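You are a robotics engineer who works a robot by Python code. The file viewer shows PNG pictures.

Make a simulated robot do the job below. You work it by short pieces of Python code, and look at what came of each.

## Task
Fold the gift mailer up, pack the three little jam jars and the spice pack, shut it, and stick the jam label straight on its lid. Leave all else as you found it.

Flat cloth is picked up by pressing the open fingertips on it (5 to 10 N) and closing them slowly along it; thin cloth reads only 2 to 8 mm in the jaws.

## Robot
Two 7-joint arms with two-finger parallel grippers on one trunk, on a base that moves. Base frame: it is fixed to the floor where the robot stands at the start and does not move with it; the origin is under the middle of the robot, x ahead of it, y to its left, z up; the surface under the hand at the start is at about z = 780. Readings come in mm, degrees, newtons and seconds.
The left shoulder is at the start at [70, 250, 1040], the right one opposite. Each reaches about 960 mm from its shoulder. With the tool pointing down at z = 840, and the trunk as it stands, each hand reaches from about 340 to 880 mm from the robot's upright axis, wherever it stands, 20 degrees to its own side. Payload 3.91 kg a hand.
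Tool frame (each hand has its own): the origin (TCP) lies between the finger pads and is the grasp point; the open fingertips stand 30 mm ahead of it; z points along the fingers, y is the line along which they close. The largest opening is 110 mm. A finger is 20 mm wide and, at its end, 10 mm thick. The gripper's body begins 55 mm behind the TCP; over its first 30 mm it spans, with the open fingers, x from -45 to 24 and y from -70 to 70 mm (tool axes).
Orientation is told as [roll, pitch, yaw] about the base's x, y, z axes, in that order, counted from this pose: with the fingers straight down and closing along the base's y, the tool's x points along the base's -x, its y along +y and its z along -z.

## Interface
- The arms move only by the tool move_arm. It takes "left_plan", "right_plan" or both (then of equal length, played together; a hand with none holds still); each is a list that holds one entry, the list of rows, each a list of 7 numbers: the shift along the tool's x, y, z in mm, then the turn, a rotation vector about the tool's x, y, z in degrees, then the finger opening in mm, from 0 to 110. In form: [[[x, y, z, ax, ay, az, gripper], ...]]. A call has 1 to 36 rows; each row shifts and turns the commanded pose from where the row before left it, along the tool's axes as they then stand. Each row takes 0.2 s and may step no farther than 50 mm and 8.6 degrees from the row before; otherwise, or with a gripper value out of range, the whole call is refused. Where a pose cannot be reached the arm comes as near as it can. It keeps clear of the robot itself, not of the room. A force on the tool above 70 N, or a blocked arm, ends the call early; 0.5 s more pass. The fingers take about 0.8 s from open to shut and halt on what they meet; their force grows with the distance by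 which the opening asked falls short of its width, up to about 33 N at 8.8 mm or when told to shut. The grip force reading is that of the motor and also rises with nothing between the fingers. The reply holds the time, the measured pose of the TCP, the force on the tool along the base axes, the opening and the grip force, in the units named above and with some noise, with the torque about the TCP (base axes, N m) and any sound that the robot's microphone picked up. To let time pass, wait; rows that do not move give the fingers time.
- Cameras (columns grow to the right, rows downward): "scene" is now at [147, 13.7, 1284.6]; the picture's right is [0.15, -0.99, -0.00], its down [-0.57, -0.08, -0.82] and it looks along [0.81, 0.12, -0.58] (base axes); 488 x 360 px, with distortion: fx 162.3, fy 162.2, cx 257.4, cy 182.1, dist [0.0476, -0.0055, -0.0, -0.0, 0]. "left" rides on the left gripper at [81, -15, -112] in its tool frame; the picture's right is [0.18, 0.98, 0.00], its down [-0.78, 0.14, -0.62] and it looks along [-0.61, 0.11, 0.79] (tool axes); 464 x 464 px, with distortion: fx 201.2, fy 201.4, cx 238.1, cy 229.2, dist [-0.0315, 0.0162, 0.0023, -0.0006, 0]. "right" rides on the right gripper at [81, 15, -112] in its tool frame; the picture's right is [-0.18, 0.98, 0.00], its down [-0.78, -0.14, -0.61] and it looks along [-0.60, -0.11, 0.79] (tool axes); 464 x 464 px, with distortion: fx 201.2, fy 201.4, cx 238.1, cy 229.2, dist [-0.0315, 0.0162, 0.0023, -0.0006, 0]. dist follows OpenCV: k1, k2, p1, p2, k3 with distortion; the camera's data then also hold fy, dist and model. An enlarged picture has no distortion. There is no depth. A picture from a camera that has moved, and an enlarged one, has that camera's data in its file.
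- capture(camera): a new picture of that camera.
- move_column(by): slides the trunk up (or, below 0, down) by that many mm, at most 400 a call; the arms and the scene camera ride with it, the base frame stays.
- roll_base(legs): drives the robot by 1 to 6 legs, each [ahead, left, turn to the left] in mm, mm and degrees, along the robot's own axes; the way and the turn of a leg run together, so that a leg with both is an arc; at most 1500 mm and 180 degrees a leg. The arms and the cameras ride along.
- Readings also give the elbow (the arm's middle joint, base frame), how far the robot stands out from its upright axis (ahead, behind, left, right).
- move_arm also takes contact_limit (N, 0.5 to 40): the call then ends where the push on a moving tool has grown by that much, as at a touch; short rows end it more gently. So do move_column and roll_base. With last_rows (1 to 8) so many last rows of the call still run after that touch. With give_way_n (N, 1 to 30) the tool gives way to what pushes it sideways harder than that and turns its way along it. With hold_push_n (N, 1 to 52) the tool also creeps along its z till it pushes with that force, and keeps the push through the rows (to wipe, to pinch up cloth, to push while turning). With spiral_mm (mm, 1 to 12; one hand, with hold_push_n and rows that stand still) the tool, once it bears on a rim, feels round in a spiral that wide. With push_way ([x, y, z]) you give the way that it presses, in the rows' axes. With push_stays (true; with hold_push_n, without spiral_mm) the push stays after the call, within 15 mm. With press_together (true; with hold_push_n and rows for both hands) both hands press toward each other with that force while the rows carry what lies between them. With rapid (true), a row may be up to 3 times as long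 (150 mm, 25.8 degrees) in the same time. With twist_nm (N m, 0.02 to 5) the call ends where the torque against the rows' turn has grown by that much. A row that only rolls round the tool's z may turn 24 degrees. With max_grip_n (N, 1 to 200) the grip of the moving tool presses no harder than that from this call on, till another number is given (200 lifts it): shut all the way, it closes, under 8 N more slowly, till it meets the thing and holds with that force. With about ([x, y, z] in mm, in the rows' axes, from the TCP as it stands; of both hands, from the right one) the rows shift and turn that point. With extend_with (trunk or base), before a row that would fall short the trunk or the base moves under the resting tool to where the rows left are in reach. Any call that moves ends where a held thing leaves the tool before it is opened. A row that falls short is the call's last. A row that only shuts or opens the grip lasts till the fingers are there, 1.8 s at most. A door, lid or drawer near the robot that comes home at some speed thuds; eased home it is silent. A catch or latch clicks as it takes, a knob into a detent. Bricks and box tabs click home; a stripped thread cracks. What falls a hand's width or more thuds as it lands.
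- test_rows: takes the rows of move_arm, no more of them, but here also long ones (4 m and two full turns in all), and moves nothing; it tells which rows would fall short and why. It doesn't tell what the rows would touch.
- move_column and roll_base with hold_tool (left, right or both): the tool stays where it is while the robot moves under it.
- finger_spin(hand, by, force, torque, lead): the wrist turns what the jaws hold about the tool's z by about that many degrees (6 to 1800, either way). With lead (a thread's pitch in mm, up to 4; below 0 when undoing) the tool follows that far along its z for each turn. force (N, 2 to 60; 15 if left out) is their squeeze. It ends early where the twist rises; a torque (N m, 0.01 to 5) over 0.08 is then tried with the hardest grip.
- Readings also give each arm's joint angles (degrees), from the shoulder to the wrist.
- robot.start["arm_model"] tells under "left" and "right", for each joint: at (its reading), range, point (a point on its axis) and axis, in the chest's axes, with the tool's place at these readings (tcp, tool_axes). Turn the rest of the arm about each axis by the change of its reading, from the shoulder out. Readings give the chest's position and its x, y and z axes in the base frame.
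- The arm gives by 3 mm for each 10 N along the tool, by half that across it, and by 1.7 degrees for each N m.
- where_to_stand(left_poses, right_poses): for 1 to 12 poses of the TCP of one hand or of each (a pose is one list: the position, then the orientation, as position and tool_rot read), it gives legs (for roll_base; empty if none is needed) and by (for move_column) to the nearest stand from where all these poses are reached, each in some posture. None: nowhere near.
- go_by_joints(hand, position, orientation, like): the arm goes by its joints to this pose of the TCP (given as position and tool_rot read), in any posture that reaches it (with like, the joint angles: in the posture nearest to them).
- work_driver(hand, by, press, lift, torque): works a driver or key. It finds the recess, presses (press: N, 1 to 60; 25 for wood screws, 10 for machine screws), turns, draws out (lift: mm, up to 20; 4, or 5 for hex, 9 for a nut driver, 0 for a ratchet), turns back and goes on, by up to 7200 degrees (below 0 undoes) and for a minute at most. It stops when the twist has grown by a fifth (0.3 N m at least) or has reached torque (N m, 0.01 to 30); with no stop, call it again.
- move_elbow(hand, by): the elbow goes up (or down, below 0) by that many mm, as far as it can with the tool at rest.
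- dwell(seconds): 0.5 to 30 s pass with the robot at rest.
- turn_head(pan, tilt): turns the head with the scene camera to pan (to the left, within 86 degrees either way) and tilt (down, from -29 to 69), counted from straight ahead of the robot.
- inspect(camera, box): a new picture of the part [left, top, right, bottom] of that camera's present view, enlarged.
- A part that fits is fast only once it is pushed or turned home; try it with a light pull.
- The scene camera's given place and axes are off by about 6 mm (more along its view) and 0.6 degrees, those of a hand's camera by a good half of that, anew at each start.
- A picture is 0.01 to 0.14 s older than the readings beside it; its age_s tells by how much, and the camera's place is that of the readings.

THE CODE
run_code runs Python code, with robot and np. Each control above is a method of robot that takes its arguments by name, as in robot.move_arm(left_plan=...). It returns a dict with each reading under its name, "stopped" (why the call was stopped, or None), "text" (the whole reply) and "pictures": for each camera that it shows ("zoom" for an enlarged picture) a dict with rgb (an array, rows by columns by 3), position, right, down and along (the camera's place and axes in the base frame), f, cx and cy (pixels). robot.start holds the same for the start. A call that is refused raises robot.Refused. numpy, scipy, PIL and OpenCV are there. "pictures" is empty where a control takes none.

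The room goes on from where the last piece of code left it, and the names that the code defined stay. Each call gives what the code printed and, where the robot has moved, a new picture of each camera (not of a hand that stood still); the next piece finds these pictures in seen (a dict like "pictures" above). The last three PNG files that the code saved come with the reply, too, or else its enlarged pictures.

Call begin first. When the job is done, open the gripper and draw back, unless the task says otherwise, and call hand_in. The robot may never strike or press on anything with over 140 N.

Request:
begin()

```text
The code runs in /workdir/runs/start0.
t: 0.0
left_position: [561.6, 182.2, 923.8]
left_tool_rot: [-0.1, 0.1, 0.0]
left_contact_force: [0.4, 0.5, 0.0]
left_moment: [-0.06, -0.01, -0.02]
left_opening: 110.0
left_grip_force: 0.1
left_joint angles: [74.3, 36.6, -57.3, 105.5, 83.0, -115.3, 63.7]
left_elbow: [391.1, 473.9, 959.0]
right_position: [471.3, -169.0, 974.4]
right_tool_rot: [0.0, 0.0, -0.1]
right_contact_force: [-0.1, 0.5, -0.1]
right_moment: [0.0, 0.0, -0.01]
right_opening: 110.0
right_grip_force: 0.0
right_joint angles: [82.1, 39.9, -59.3, 119.3, -82.7, 115.2, -100.6]
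right_elbow: [384.4, -495.3, 1008.7]
trunk travel left (down, up): [-475.0, 465.0]
robot x, y, heading: [1.3, 0.5, -0.0]
stands out: [616.0, 290.0, 558.0, 576.0]
chest position: [5.5, 0.5, 1039.7]
chest axes: [[1.0, 0.0, -0.004], [0.0, 1.0, 0.0], [0.004, 0.0, 1.0]]
head pan, tilt: [8.5, 35.0]
at 0 s; pictures: scene, right, left
```

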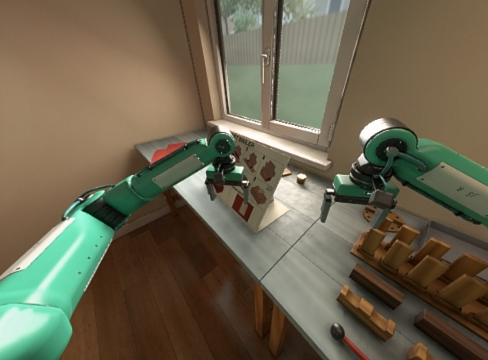

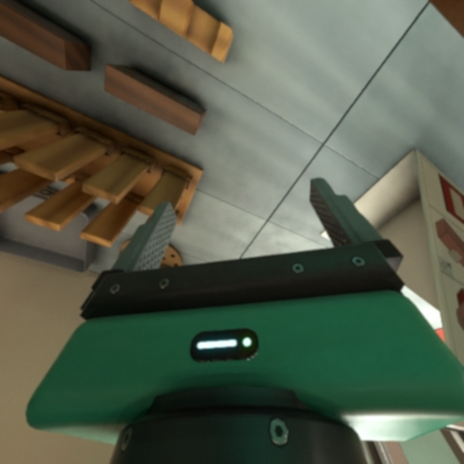

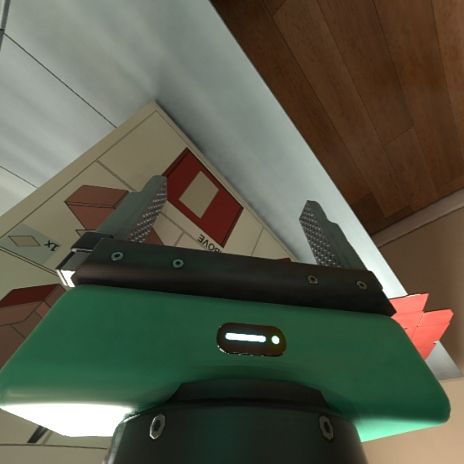

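```python
print(robot.start.keys())
print(robot.start['arm_model'])
r=robot.inspect(camera="scene", box=[200,110,320,240])
r=robot.inspect(camera="scene", box=[120,110,240,200])
print(r['text'])
```

```text
dict_keys(['stopped', 'text', 't', 'left_position', 'left_tool_rot', 'left_contact_force', 'left_moment', 'left_opening', 'left_grip_force', 'left_joint angles', 'left_elbow', 'right_position', 'right_tool_rot', 'right_contact_force', 'right_moment', 'right_opening', 'right_grip_force', 'right_joint angles', 'right_elbow', 'trunk travel left (down, up)', 'robot x, y, heading', 'stands out', 'chest position', 'chest axes', 'head pan, tilt', 'pictures', 'arm_model'])
{'left': {'at': [74.25, 36.56, -57.3, 105.49, 82.99, -115.28, 63.68], 'range': [[-66.0, 170.0], [-23.0, 147.0], [-147.0, 147.0], [2.0, 144.0], [-164.0, 164.0], [-115.0, 115.0], [-172.0, 172.0]], 'point': [[65.8, 174.4, 0.6], [65.8, 250.0, 0.6], [158.7, 321.5, -25.2], [388.0, 474.7, -77.6], [453.4, 386.7, -28.8], [553.5, 182.7, 79.3], [553.9, 182.7, 24.3]], 'axis': [[0.0, -1.0, 0.0], [0.2675, 0.0, 0.9635], [-0.774, -0.5956, 0.2149], [0.0849, -0.4339, -0.8969], [-0.398, 0.8105, -0.4298], [-0.8962, -0.4435, -0.0063], [-0.007, -0.0002, 1.0]], 'slides': [False, False, False, False, False, False, False], 'tcp': [554.8, 182.8, -110.7], 'tool_axes': [[-1.0, -0.0002, -0.007], [-0.0002, 1.0, 0.0002], [0.007, 0.0002, -1.0]]}, 'right': {'at': [82.1, 39.92, -59.32, 119.32, -82.68, 115.21, -100.61], 'range': [[-66.0, 170.0], [-23.0, 147.0], [-147.0, 147.0], [2.0, 144.0], [-164.0, 164.0], [-115.0, 115.0], [-172.0, 172.0]], 'point': [[65.8, -174.4, 0.6], [65.8, -250.0, 0.6], [157.0, -327.0, -11.7], [382.1, -493.5, -31.7], [420.8, -392.9, 21.3], [462.1, -169.1, 128.6], [462.5, -169.2, 73.7]], 'axis': [[0.0, -1.0, 0.0], [-0.1335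, 0.0, -0.9911], [0.7601, -0.6417, -0.1024], [-0.2097, -0.3913, 0.8961], [0.164, 0.8894, 0.4268], [-0.9828, 0.1847, -0.0072], [0.0072, -0.0004, -1.0]], 'slides': [False, False, False, False, False, False, False], 'tcp': [463.5, -169.2, -61.3], 'tool_axes': [[-1.0, 0.0005, -0.0072], [0.0005, 1.0, -0.0004], [0.0072, -0.0004, -1.0]]}}
4.02 times; it has an f, cx and cy of its own
at 0 s; pictures: 002_zoom.png, 003_zoom.png
```

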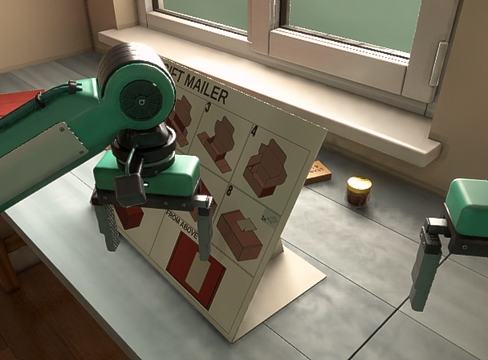

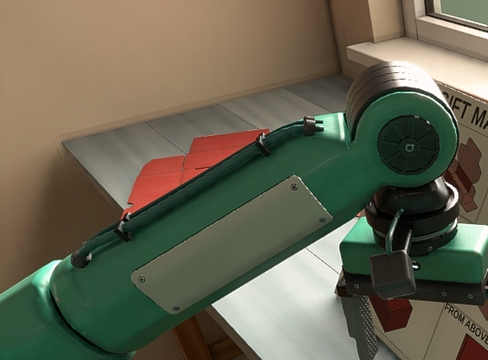

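```python
import cv2, pickle
from PIL import Image
from scipy.spatial.transform import Rotation as Rot
np.set_printoptions(precision=1, suppress=True, linewidth=160)
p=robot.start['pictures']['scene']
print({k:v for k,v in p.items() if k!='rgb'})
def ray(p,u,v):
    fx=p['f']; fy=p.get('fy',fx)
    if p.get('dist') is not None:
        K=np.array([[fx,0,p['cx']],[0,fy,p['cy']],[0,0,1.]])
        x,y=cv2.undistortPointsIter(np.array([[[u,v]]],float),K,np.array(p['dist'],float),None,None,(3,100,1e-9))[0,0]
    else:
        x=(u-p['cx'])/fx; y=(v-p['cy'])/fy
    d=x*np.array(p['right'])+y*np.array(p['down'])+np.array(p['along'])
    return np.array(p['position'],float), d/np.linalg.norm(d)
def onz(p,u,v,z=780):
    o,d=ray(p,u,v); return o+d*(z-o[2])/d[2]
def proj(p,P):
    P=np.atleast_2d(np.array(P,float))-np.array(p['position'])
    c=np.stack([P@np.array(p['right']),P@np.array(p['down']),P@np.array(p['along'])],1)
    K=np.array([[p['f'],0,p['cx']],[0,p.get('fy',p['f']),p['cy']],[0,0,1.]])
    dist=np.array(p['dist'],float) if p.get('dist') is not None else np.zeros(5)
    return cv2.projectPoints(c,np.zeros(3),np.zeros(3),K,dist)[0][:,0,:]
def tri(*obs):
    A=np.zeros((3,3));b=np.zeros(3);L=[]
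    for p,u,v in obs:
        o,d=ray(p,u,v);M=np.eye(3)-np.outer(d,d);A+=M;b+=M@o;L.append((o,M))
    X=np.linalg.solve(A,b)
    return X,[round(float(np.linalg.norm(M@(X-o))),1) for o,M in L]
def save(p,name,scale=2):
    a=p['rgb'] if isinstance(p,dict) else p
    im=Image.fromarray(np.asarray(a).astype(np.uint8))
    if scale!=1: im=im.resize((int(im.width*scale),int(im.height*scale)),Image.BICUBIC)
    im.save(name)
for uv in [(135,146),(178,190),(258,282),(330,358),(256,233),(290,208),(301,180),(205,131)]:
    print(uv,onz(p,*uv))
r=robot.turn_head(pan=60,tilt=35); save(r['pictures']['scene'],'a.png') if r['pictures'] else print(r['text'])
```

```text
{'position': array([ 147. ,   13.7, 1284.6]), 'right': array([ 0.1, -1. , -0. ]), 'down': array([-0.6, -0.1, -0.8]), 'along': array([ 0.8,  0.1, -0.6]), 'f': 162.3, 'cx': 257.4, 'cy': 182.1, 'fy': 162.2, 'dist': array([ 0., -0., -0., -0.,  0.]), 'model': 'radial', 'age_s': 0.045}
(135, 146) [1188.2 1108.9  780. ]
(178, 190) [728.2 501.6 780. ]
(258, 282) [365.   44.8 780. ]
(330, 358) [ 247.2 -124.   780. ]
(256, 233) [528.3  76.1 780. ]
(290, 208) [680.  -51.1 780. ]
(301, 180) [ 908.7 -113.6  780. ]
(205, 131) [1620.7  741.3  780. ]
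t: 1.6
left_position: [561.6, 182.1, 923.9]
left_tool_rot: [-0.1, 0.1, 0.0]
left_contact_force: [-0.3, 0.5, -0.3]
left_moment: [0.01, 0.04, 0.0]
left_opening: 110.0
left_grip_force: 0.1
left_joint angles: [74.3, 36.5, -57.3, 105.4, 83.0, -115.3, 63.7]
left_elbow: [390.1, 474.4, 960.6]
right_position: [471.4, -169.2, 974.6]
right_tool_rot: [0.0, 0.1, -0.1]
right_contact_force: [0.8, -0.7, 1.0]
right_moment: [0.01, 0.03, 0.0]
right_opening: 110.0
right_grip_force: 0.1
right_joint angles: [82.1, 39.9, -59.3, 119.3, -82.6, 115.2, -100.6]
right_elbow: [386.2, -493.3, 1005.5]
trunk travel left (down, up): [-475.0, 465.0]
robot x, y, heading: [1.3, 0.5, -0.0]
stands out: [616.0, 290.0, 558.0, 576.0]
chest position: [5.5, 0.5, 1039.7]
chest axes: [[1.0, 0.0, -0.004], [0.0, 1.0, 0.0], [0.004, 0.0, 1.0]]
head pan, tilt: [60.1, 35.0]
at 2 s; pictures: scene
```

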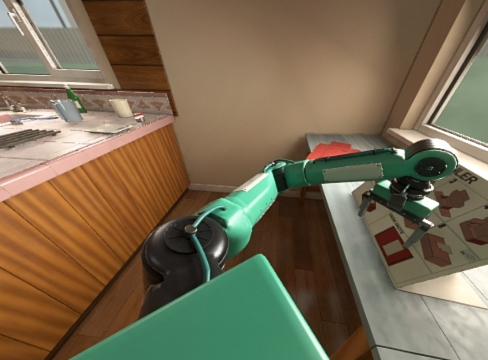

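```python
r=robot.move_column(by=300); print(r['text'])
r=robot.turn_head(pan=-55,tilt=40)
r=robot.capture(camera='scene'); S1=r['pictures']['scene']; save(S1,'a.png')
r=robot.turn_head(pan=0,tilt=50)
r=robot.capture(camera='scene'); S2=r['pictures']['scene']; save(S2,'b.png')
r=robot.turn_head(pan=70,tilt=45)
r=robot.capture(camera='scene'); S3=r['pictures']['scene']; save(S3,'c.png')
```

```text
t: 5.9
left_position: [563.6, 182.4, 1223.5]
left_tool_rot: [-0.1, 0.1, 0.0]
left_contact_force: [-0.8, 0.5, 0.6]
left_moment: [0.02, 0.0, 0.0]
left_opening: 110.0
left_grip_force: 0.1
left_joint angles: [74.1, 36.5, -57.2, 105.6, 83.0, -115.3, 63.8]
left_elbow: [392.2, 477.9, 1261.9]
right_position: [471.8, -170.0, 1272.7]
right_tool_rot: [-0.1, 0.1, -0.1]
right_contact_force: [0.6, -0.8, -0.2]
right_moment: [0.02, 0.0, 0.03]
right_opening: 110.0
right_grip_force: 0.1
right_joint angles: [81.9, 40.0, -59.3, 119.5, -82.7, 115.2, -100.6]
right_elbow: [384.9, -494.9, 1306.7]
trunk travel left (down, up): [-775.0, 165.0]
robot x, y, heading: [1.3, 0.5, -0.0]
stands out: [617.0, 290.0, 558.0, 576.0]
chest position: [5.6, -0.8, 1340.5]
chest axes: [[1.0, 0.0, -0.0042], [0.0, 1.0, 0.0], [0.0042, 0.0, 1.0]]
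head pan, tilt: [60.1, 35.0]
at 12 s; pictures: scene, right, left, a.png, b.png, c.png
```

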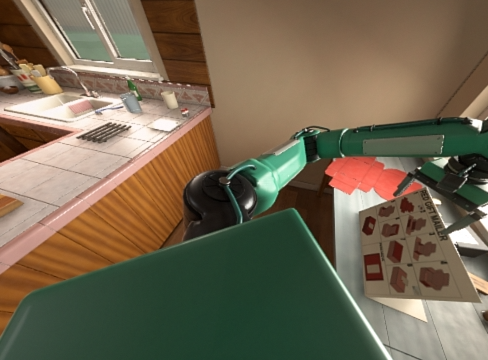

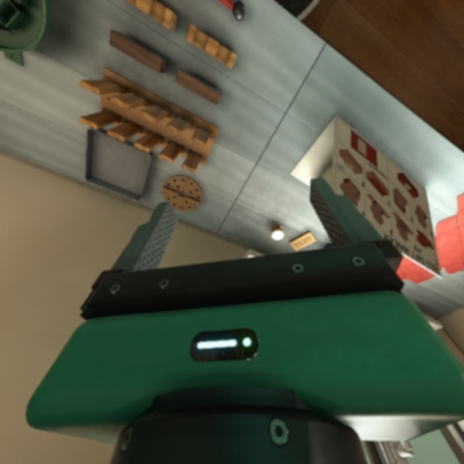

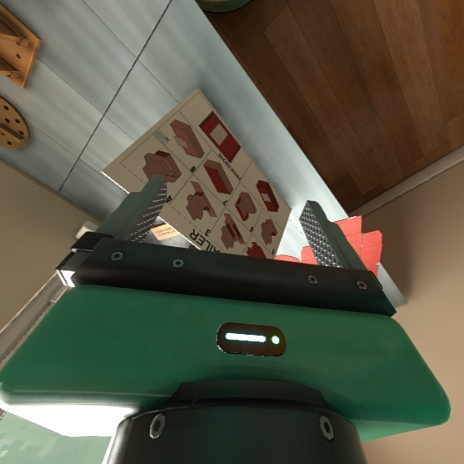

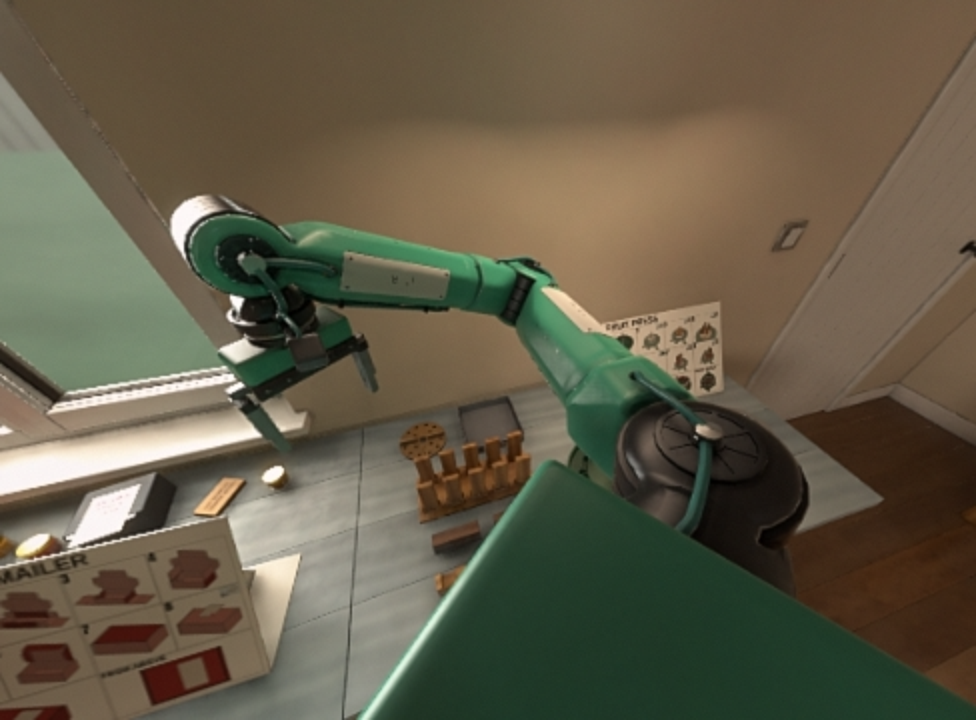

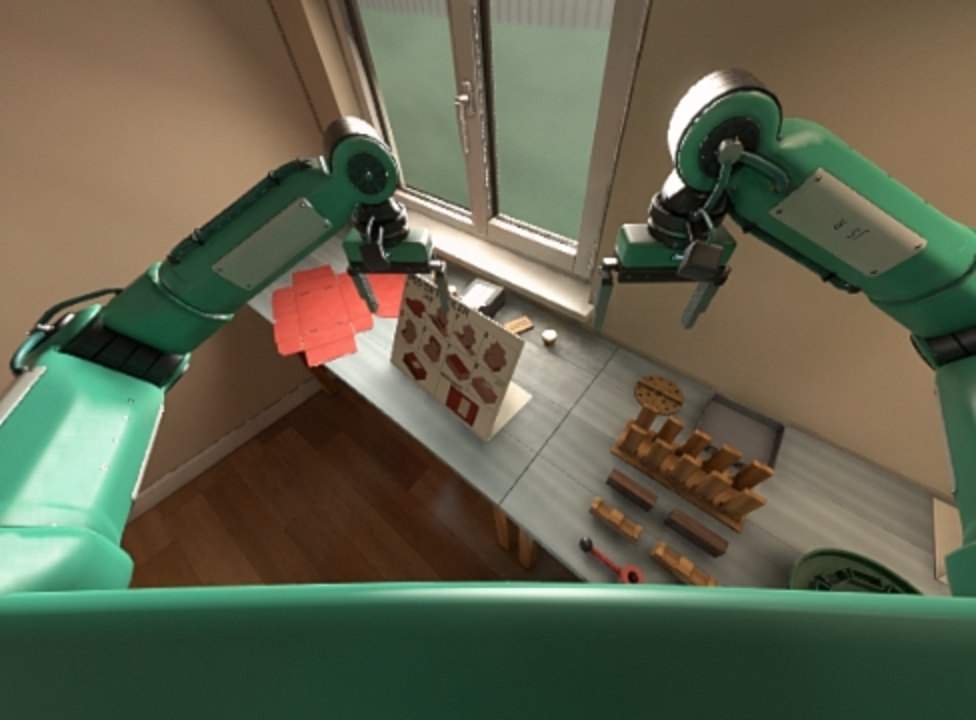

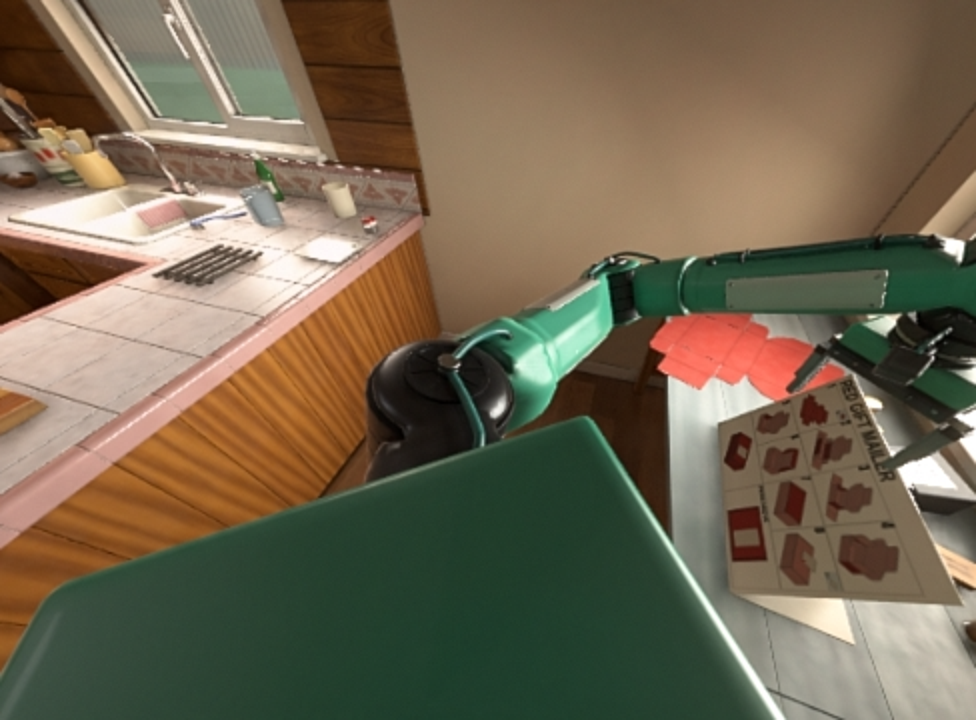

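```python
r=robot.turn_head(pan=5,tilt=50)
r=robot.capture(camera='scene'); S2b=r['pictures']['scene']
print(proj(S2b,[onz(S2,243,221),onz(S2,195,182)]))
for uv in [(124,149),(160,182),(252,252),(293,292),(243,221),(195,182),(266,199),(307,173),(274,171),(259,163),(137,178),(170,140),(164,133)]:
    print(uv,onz(S2,*uv))
z=robot.inspect(camera='left',box=[90,80,300,290])['pictures']['zoom']; save(np.rot90(z['rgb'],2),'a.png')
z=robot.inspect(camera='scene',box=[195,130,295,230])['pictures']['zoom']; save(z,'b.png')
z=robot.inspect(camera='scene',box=[135,120,225,200])['pictures']['zoom']; save(z,'c.png')
```

```text
[[250.9 220.2]
 [206.6 178.3]]
(124, 149) [1101.6  975.   780. ]
(160, 182) [788.5 602.8 780. ]
(252, 252) [371.1  25.2 780. ]
(293, 292) [ 222.9 -140.5  780. ]
(243, 221) [524.4  75.8 780. ]
(195, 182) [788.9 390.1 780. ]
(266, 199) [661.8 -48.7 780. ]
(307, 173) [ 866.8 -323.6  780. ]
(274, 171) [ 884.9 -109.1  780. ]
(259, 163) [961.6  -9.7 780. ]
(137, 178) [820.9 754.6 780. ]
(170, 140) [1217.7  687.4  780. ]
(164, 133) [1310.8  766.5  780. ]
at 13 s; pictures: scene, a.png, b.png, c.png
```

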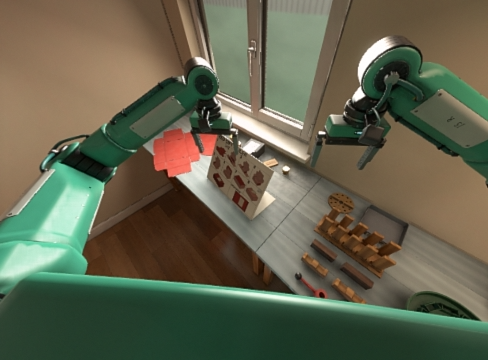

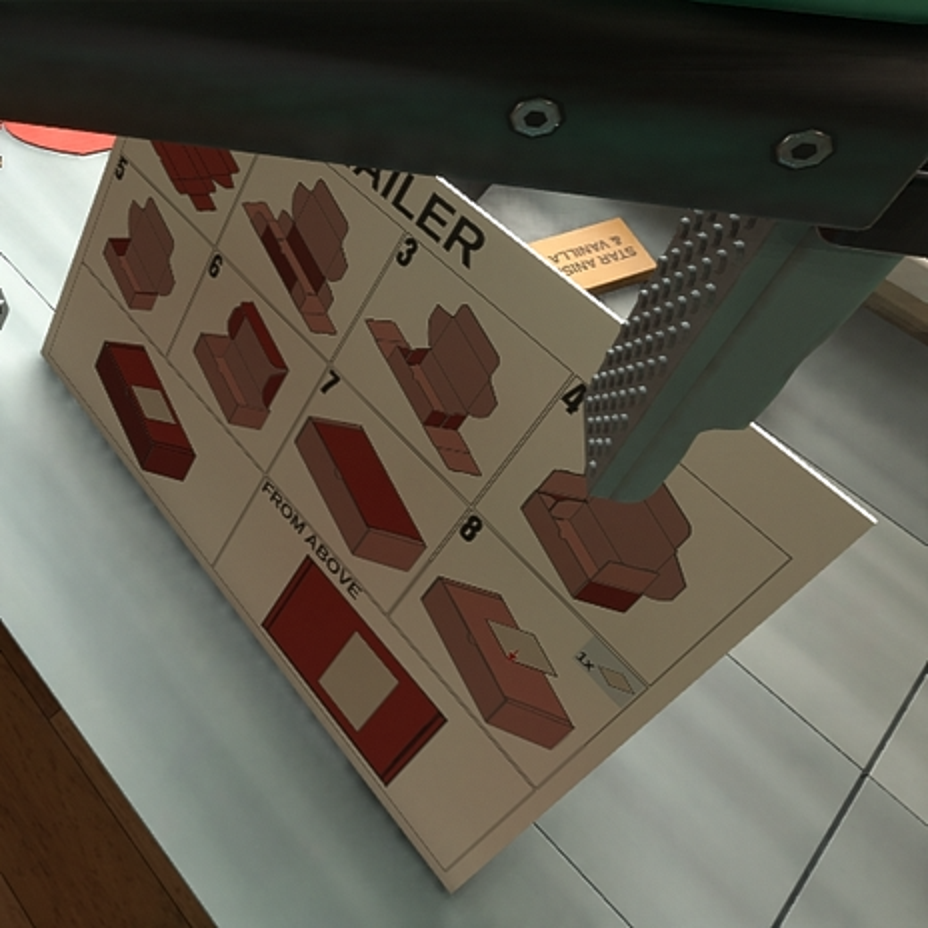

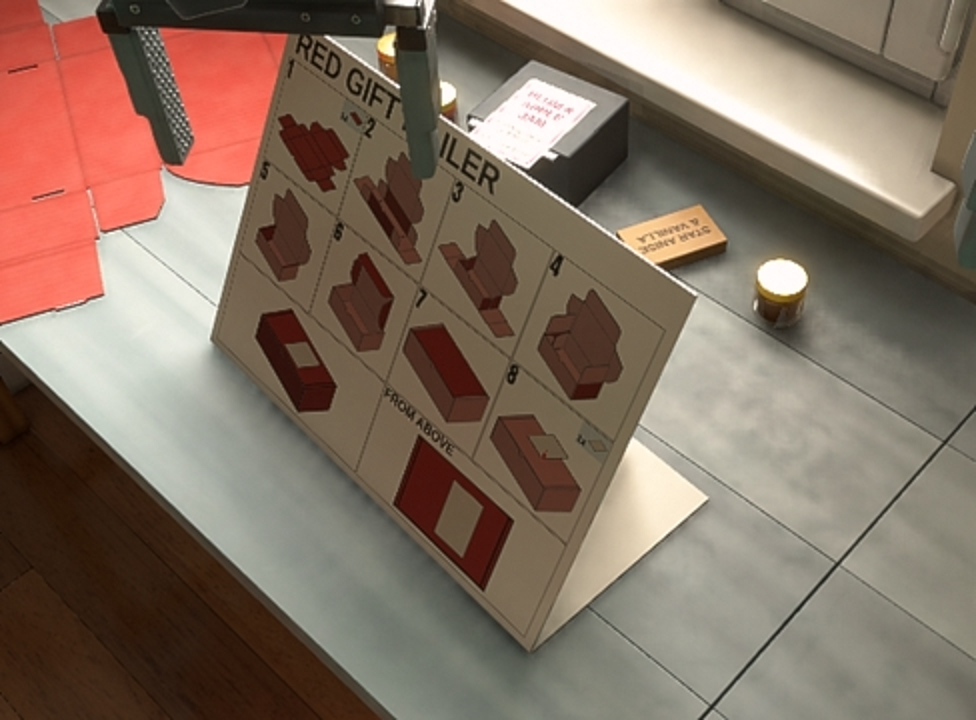

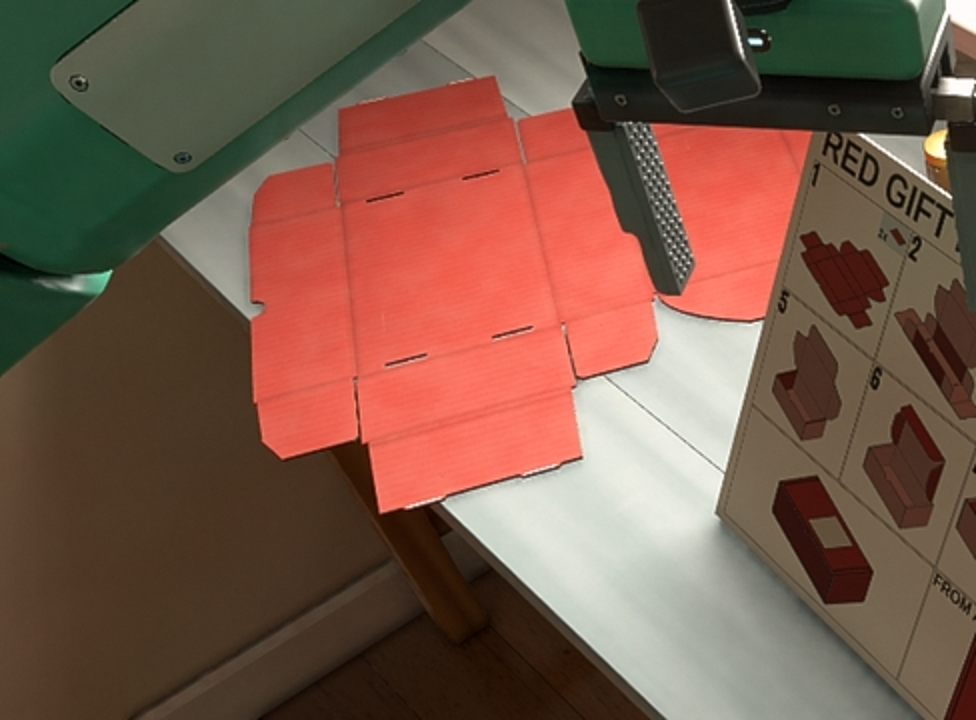

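```python
a=onz(S2,252,252); b=onz(S2,124,149)
print(a,b,np.degrees(np.arctan2(*(b-a)[1::-1])))
th=np.radians(-37.5)
def setW(th_,O_):
    global RW,OW,thW
    thW=th_; RW=Rot.from_euler('z',th_).as_matrix(); OW=np.array(O_,float)
setW(th,[371,25,0])
def toW(P): return (np.array(P,float)-OW)@RW
def toB(P): return np.array(P,float)@RW.T+OW
print('robot',toW([0,0,0]))
for n,p,uv,z in [('wallfloor',S3,(222,171),0),('wallfloor',S3,(315,191),0),('wallfloor2',S2,(70,260),0),('wallfloor2',S2,(160,195),0),('counter',S3,(160,249),0),('counter',S3,(183,215),0),('countertop',S3,(210,110),900),('countertop',S3,(0,255),900),
  ('tablecorner',S2,(124,149),780),('cardR',S2,(243,221),780),('cardL',S2,(195,182),780),('cardfoot',S2,(266,199),780),('back',S2,(307,173),780),('jar',S2,(274,171),780),('spice',S2,(259,163),780),('m',S2,(137,178),780),('m',S2,(164,133),780),('m',S2,(177,176),780),('m',S2,(154,183),780),('m',S2,(147,137),780)]:
    print(n,toW(onz(p,*uv,z)))
```

```text
[371.1  25.2 780. ] [1101.6  975.   780. ] 52.43320858335568
robot [-279.1 -245.7    0. ]
wallfloor [-1301.9  1423.7     0. ]
wallfloor [  17.  1426.2   -0. ]
wallfloor2 [-814.6 1376.9    0. ]
wallfloor2 [  19.  1406.3    0. ]
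counter [-1353.1   222.3     0. ]
counter [-1380.6   609.7     0. ]
countertop [-1243.3  1356.    900. ]
countertop [-1286.2  -164.8   900. ]
tablecorner [   1.3 1198.5  780. ]
cardR [ 90.8 133.7 780. ]
cardL [109.3 544.  780. ]
cardfoot [275.6 118.6 780. ]
back [605.6  25.3 780. ]
jar [489.4 206.5 780. ]
spice [489.7 332.  780. ]
m [-87.2 852.7 780. ]
m [ 294.2 1160.4  780. ]
m [ 72.2 674.2 780. ]
m [-46.8 733.6 780. ]
m [ 181.  1212.6  780. ]
at 13 s; pictures: none, as the robot has not moved
```

```python
R0=np.diag([-1.,1,-1])
ST={}
def upd(r):
    global ST
    for k,v in r.items():
        if k not in('pictures',): ST[k]=v
    return r
def rpy2R(rpy): return Rot.from_euler('xyz',rpy,degrees=True).as_matrix()@R0
def R2rpy(R): return Rot.from_matrix(R@R0.T).as_euler('xyz',degrees=True)
def pose(h):  # in W
    return toW(ST[h+'_position']), RW.T@rpy2R(ST[h+'_tool_rot'])
def basepose():
    x,y,hd=ST['robot x, y, heading']; p=toW([x,y,0]); return p[0],p[1],hd-np.degrees(thW)
def drive(X,Y,H,**kw):
    x,y,h=basepose()
    legs=[]
    d=Rot.from_euler('z',-h,degrees=True).as_matrix()@np.array([X-x,Y-y,0])
    if np.linalg.norm(d)>2: legs.append([float(d[0]),float(d[1]),0])
    if abs(H-h)>0.3: legs.append([0,0,float(H-h)])
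    if not legs: return
    r=upd(robot.roll_base(legs=legs,**kw)); print('drive',r['stopped'],np.array(basepose()),ST['stands out']); return r
upd(robot.dwell(seconds=0.5))
print(basepose())
drive(-600,100,0)
drive(-600,340,0)
upd(robot.turn_head(pan=0,tilt=45))
S4=robot.capture(camera='scene')['pictures']['scene']; save(S4,'a.png')
print(ST['text'])
```

```text
(np.float64(-278.388074894956), np.float64(-244.49625714165927), np.float64(37.5))
drive None [-596.9  100.8    0.3] [617.0, 290.0, 557.0, 578.0]
drive None [-598.7  329.     0.3] [617.0, 290.0, 564.0, 570.0]
t: 21.0
left_position: [655.0, 455.5, 1222.8]
left_tool_rot: [0.0, 0.0, -37.2]
left_contact_force: [-0.3, 1.2, 0.1]
left_moment: [0.01, 0.0, 0.0]
left_opening: 110.0
left_grip_force: 0.1
left_joint angles: [74.1, 36.6, -57.2, 105.6, 83.0, -115.4, 63.7]
left_elbow: [695.3, 793.0, 1259.3]
right_position: [367.0, 231.3, 1274.6]
right_tool_rot: [0.0, 0.1, -37.3]
right_contact_force: [-0.3, -0.5, -0.7]
right_moment: [-0.01, -0.05, 0.0]
right_opening: 110.0
right_grip_force: 0.1
right_joint angles: [82.0, 40.0, -59.2, 119.4, -82.6, 115.2, -100.5]
right_elbow: [100.1, 26.4, 1305.3]
trunk travel left (down, up): [-775.0, 165.0]
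robot x, y, heading: [96.4, 650.8, -37.2]
stands out: [617.0, 290.0, 558.0, 576.0]
chest position: [99.3, 648.6, 1340.0]
chest axes: [[0.7955, -0.606, -0.004], [0.606, 0.7955, 0.0001], [0.0032, -0.0025, 1.0]]
head pan, tilt: [0.0, 45.0]
at 21 s; pictures: scene, right, left, a.png
```

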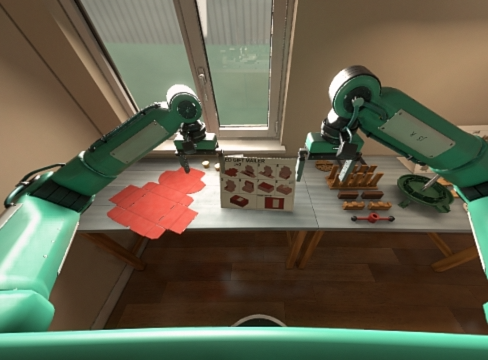

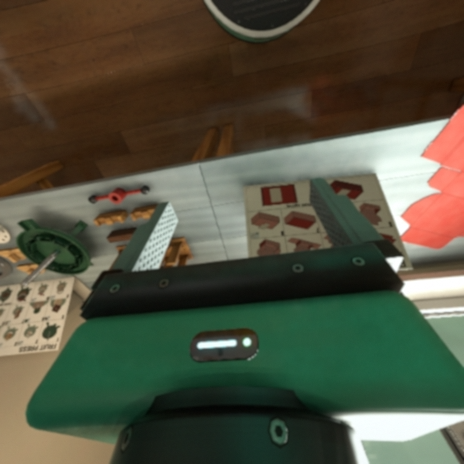

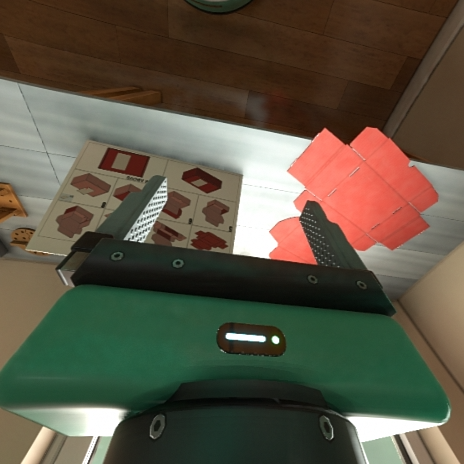

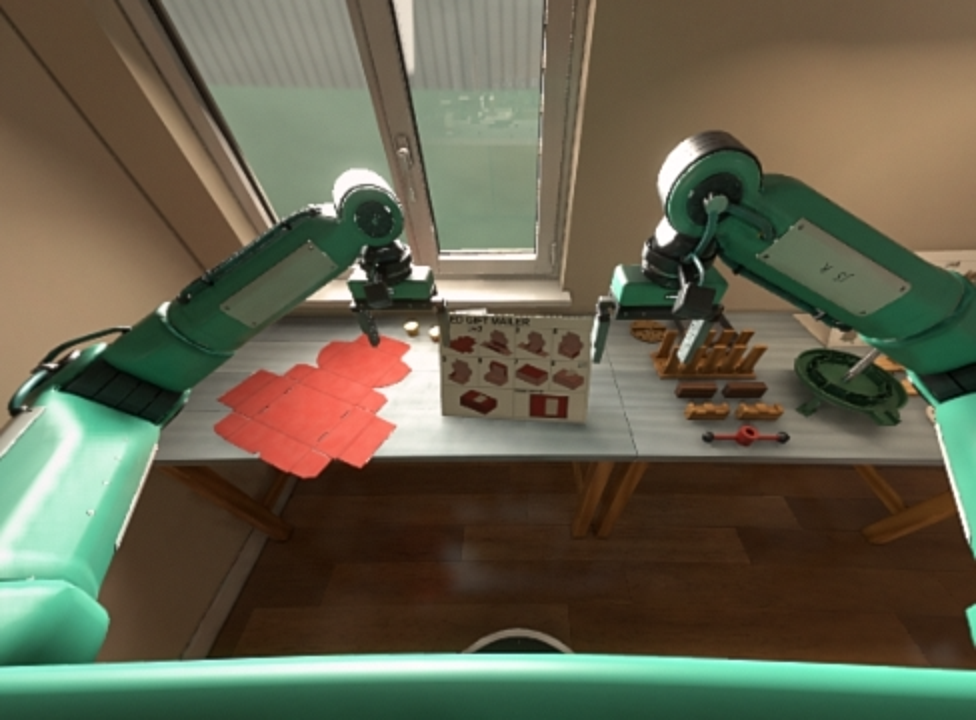

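```python
upd(robot.move_column(by=-300))
upd(robot.turn_head(pan=0,tilt=30))
S5=robot.capture(camera='scene')['pictures']['scene']
c=proj(S5,[toB([100,545,780]),toB([90,133,780]),toB([190,545,1070]),toB([180,133,1070])]); print(c)
u0,u1=c[:,0].min(),c[:,0].max(); v0,v1=c[:,1].min(),c[:,1].max()
z=robot.inspect(camera='scene',box=[int(u0-3),int(v0-3),int(u1+3),int(v1+3)])['pictures']['zoom']; save(z,'a.png')
```

```text
[[209.8 218.9]
 [302.1 220.7]
 [204.9 150.1]
 [306.8 151. ]]
at 26 s; pictures: scene, right, left, a.png
```

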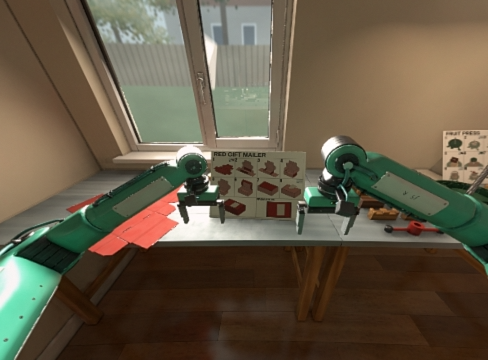

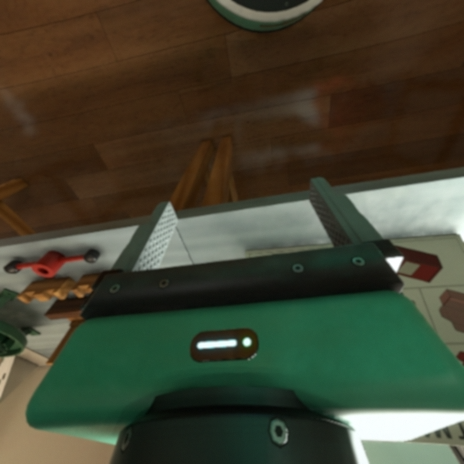

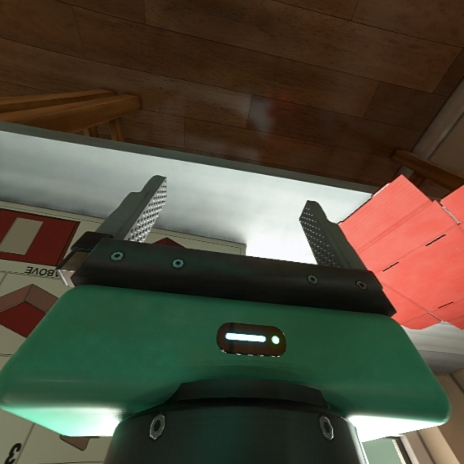

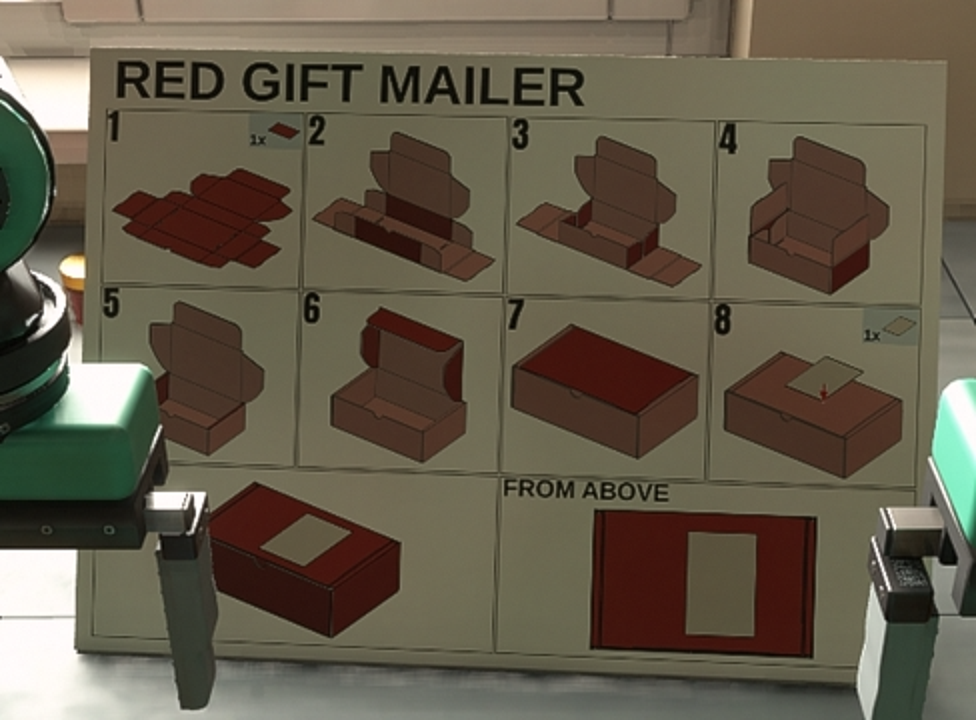

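```python
for n,b in zip('abc',[[208,158,260,197],[255,158,307,197],[255,183,307,222]]):
    z=robot.inspect(camera='scene',box=b)['pictures']['zoom']; 
    im=np.clip(z['rgb'].astype(float)*1.8,0,255)
    save(im,n+'.png')
```

```text
at 26 s; pictures: a.png, b.png, c.png
```

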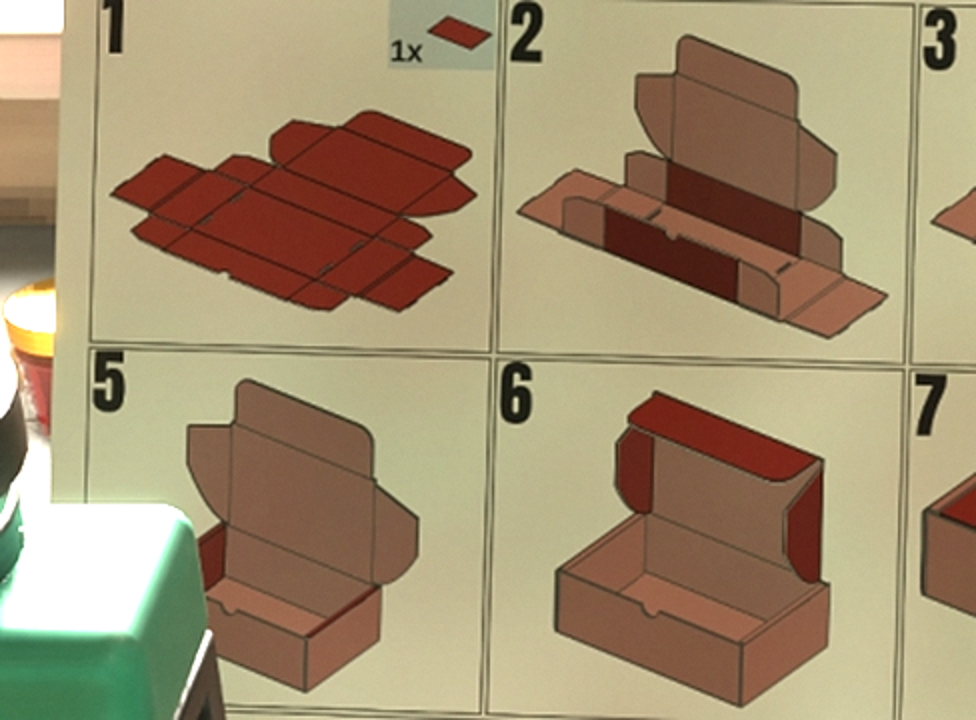

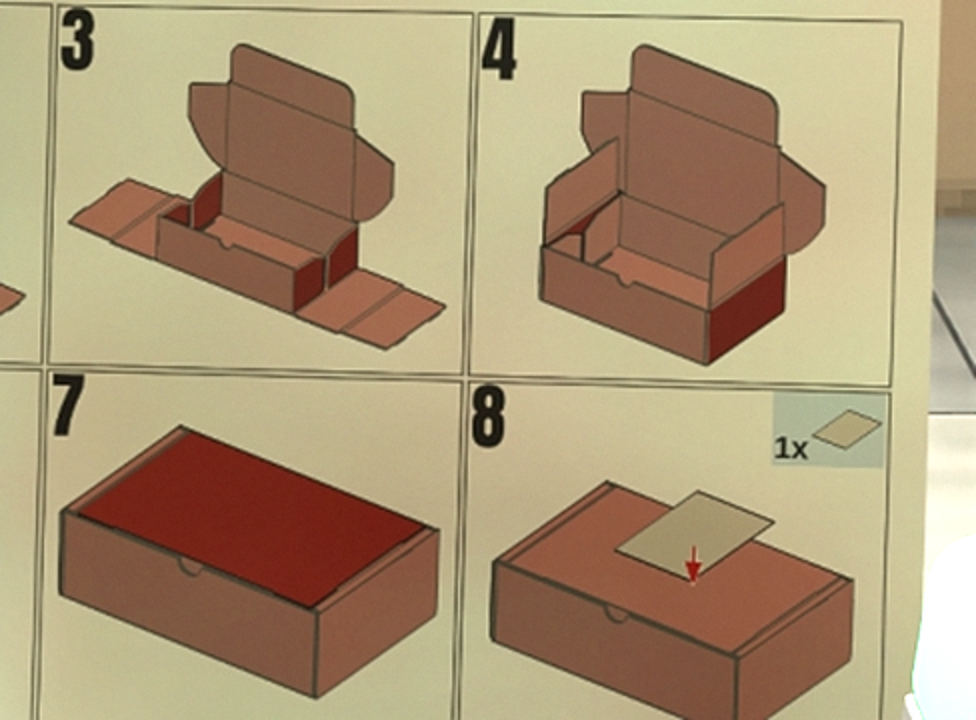

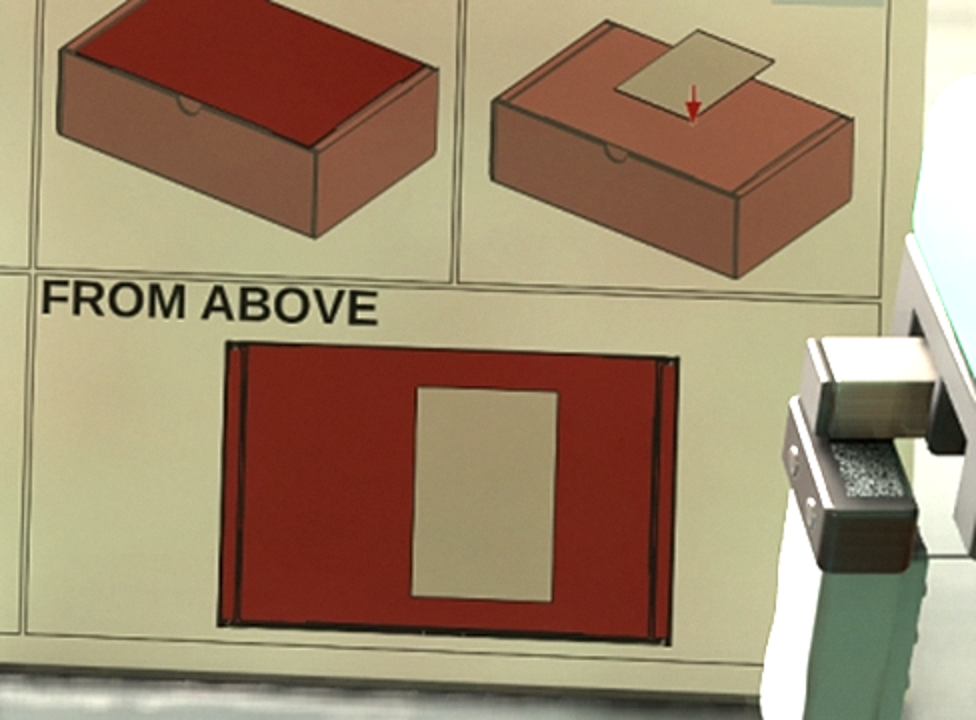

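```python
upd(robot.move_column(by=300))
drive(-600,760,0)
drive(-330,760,0)
upd(robot.turn_head(pan=0,tilt=55))
S6=robot.capture(camera='scene')['pictures']['scene']; save(S6,'a.png')
print(pose('left'),pose('right'),toW(S6['position']))
```

```text
drive None [-606.8  749.     1.2] [617.0, 290.0, 557.0, 577.0]
drive None [-315.1  759.3    0. ] [618.0, 290.0, 558.0, 575.0]
(array([ 245.3,  944. , 1223.2]), array([[-1., -0.,  0.],
       [-0.,  1., -0.],
       [ 0., -0., -1.]])) (array([ 153.7,  591.1, 1274.2]), array([[-1., -0.,  0.],
       [-0.,  1.,  0.],
       [ 0.,  0., -1.]])) [-185.9  759.1 1553.3]
at 38 s; pictures: scene, right, left, a.png
```

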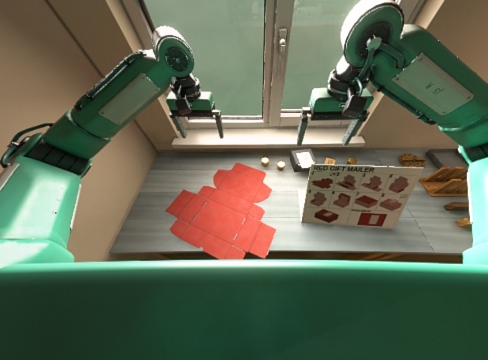

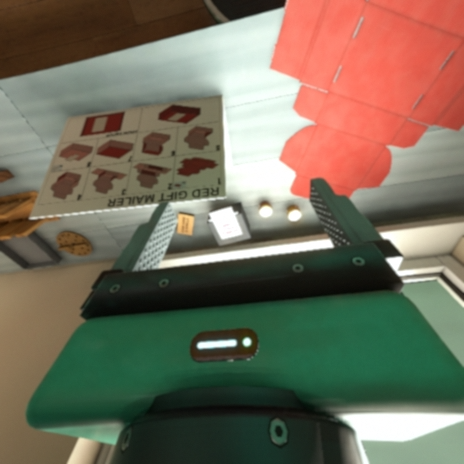

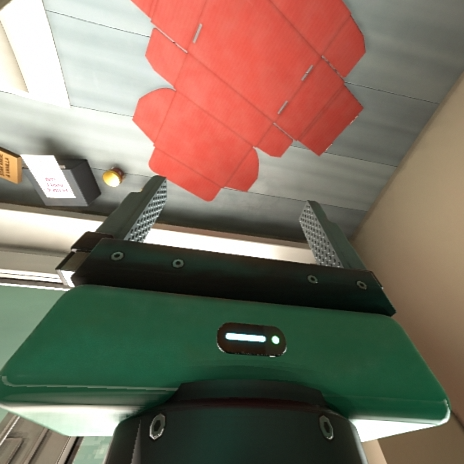

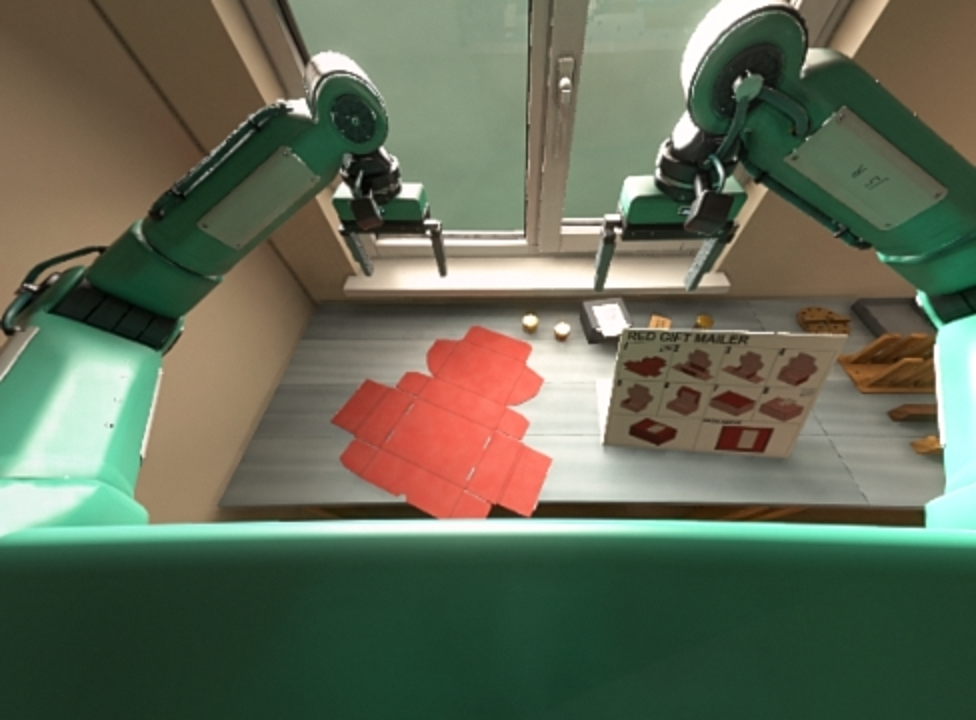

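```python
from PIL import ImageDraw
def zoomW(cam,Pw,pad=4):
    p=robot.capture(camera=cam)['pictures'][cam]
    c=proj(p,[toB(q) for q in Pw]); H,Wd=p['rgb'].shape[:2]
    b=[max(0,int(c[:,0].min()-pad)),max(0,int(c[:,1].min()-pad)),min(Wd,int(c[:,0].max()+pad+1)),min(H,int(c[:,1].max()+pad+1))]
    return robot.inspect(camera=cam,box=b)['pictures']['zoom']
def boxpts(x0,x1,y0,y1,z0=780,z1=None):
    return [[x,y,z] for x in(x0,x1) for y in(y0,y1) for z in ((z0,) if z1 is None else (z0,z1))]
def ortho(p,x0,x1,y0,y1,z=780,s=2,grid=50,name=None,gain=1):
    xs=x1-np.arange(int((x1-x0)*s))/s; ys=y1-np.arange(int((y1-y0)*s))/s
    X,Y=np.meshgrid(xs,ys,indexing='ij')
    P=toB(np.stack([X.ravel(),Y.ravel(),np.full(X.size,z)],1))
    uv=proj(p,P).astype(np.float32).reshape(X.shape+(2,))
    im=cv2.remap(np.ascontiguousarray(p['rgb']).astype(np.uint8),uv[...,0],uv[...,1],cv2.INTER_CUBIC)
    im=np.clip(im.astype(float)*gain,0,255).astype(np.uint8)
    I=Image.fromarray(im); d=ImageDraw.Draw(I)
    if grid:
        for x in np.arange(np.ceil(x0/grid)*grid,x1,grid):
            d.text((2,(x1-x)*s-10),str(int(x)),fill=(0,0,255))
            for y in np.arange(np.ceil(y0/grid)*grid,y1,grid):
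                u,v=(y1-y)*s,(x1-x)*s; d.line([u-3,v,u+3,v],fill=(0,0,255)); d.line([u,v-3,u,v+3],fill=(0,0,255))
        for y in np.arange(np.ceil(y0/grid)*grid,y1,grid): d.text(((y1-y)*s+2,2),str(int(y)),fill=(0,0,255))
    if name: I.save(name)
    return im
upd(robot.move_column(by=-100))
drive(-380,760,0)
zA=zoomW('scene',boxpts(-80,500,640,1230))
ortho(zA,-80,500,640,1230,z=783,s=1.7,name='a.png')
zB=zoomW('scene',boxpts(400,620,400,780,780,850)); save(zB,'b.png')
```

```text
drive None [-380.7  760.1    0.1] [619.0, 290.0, 558.0, 575.0]
at 41 s; pictures: scene, right, left, a.png, b.png
```

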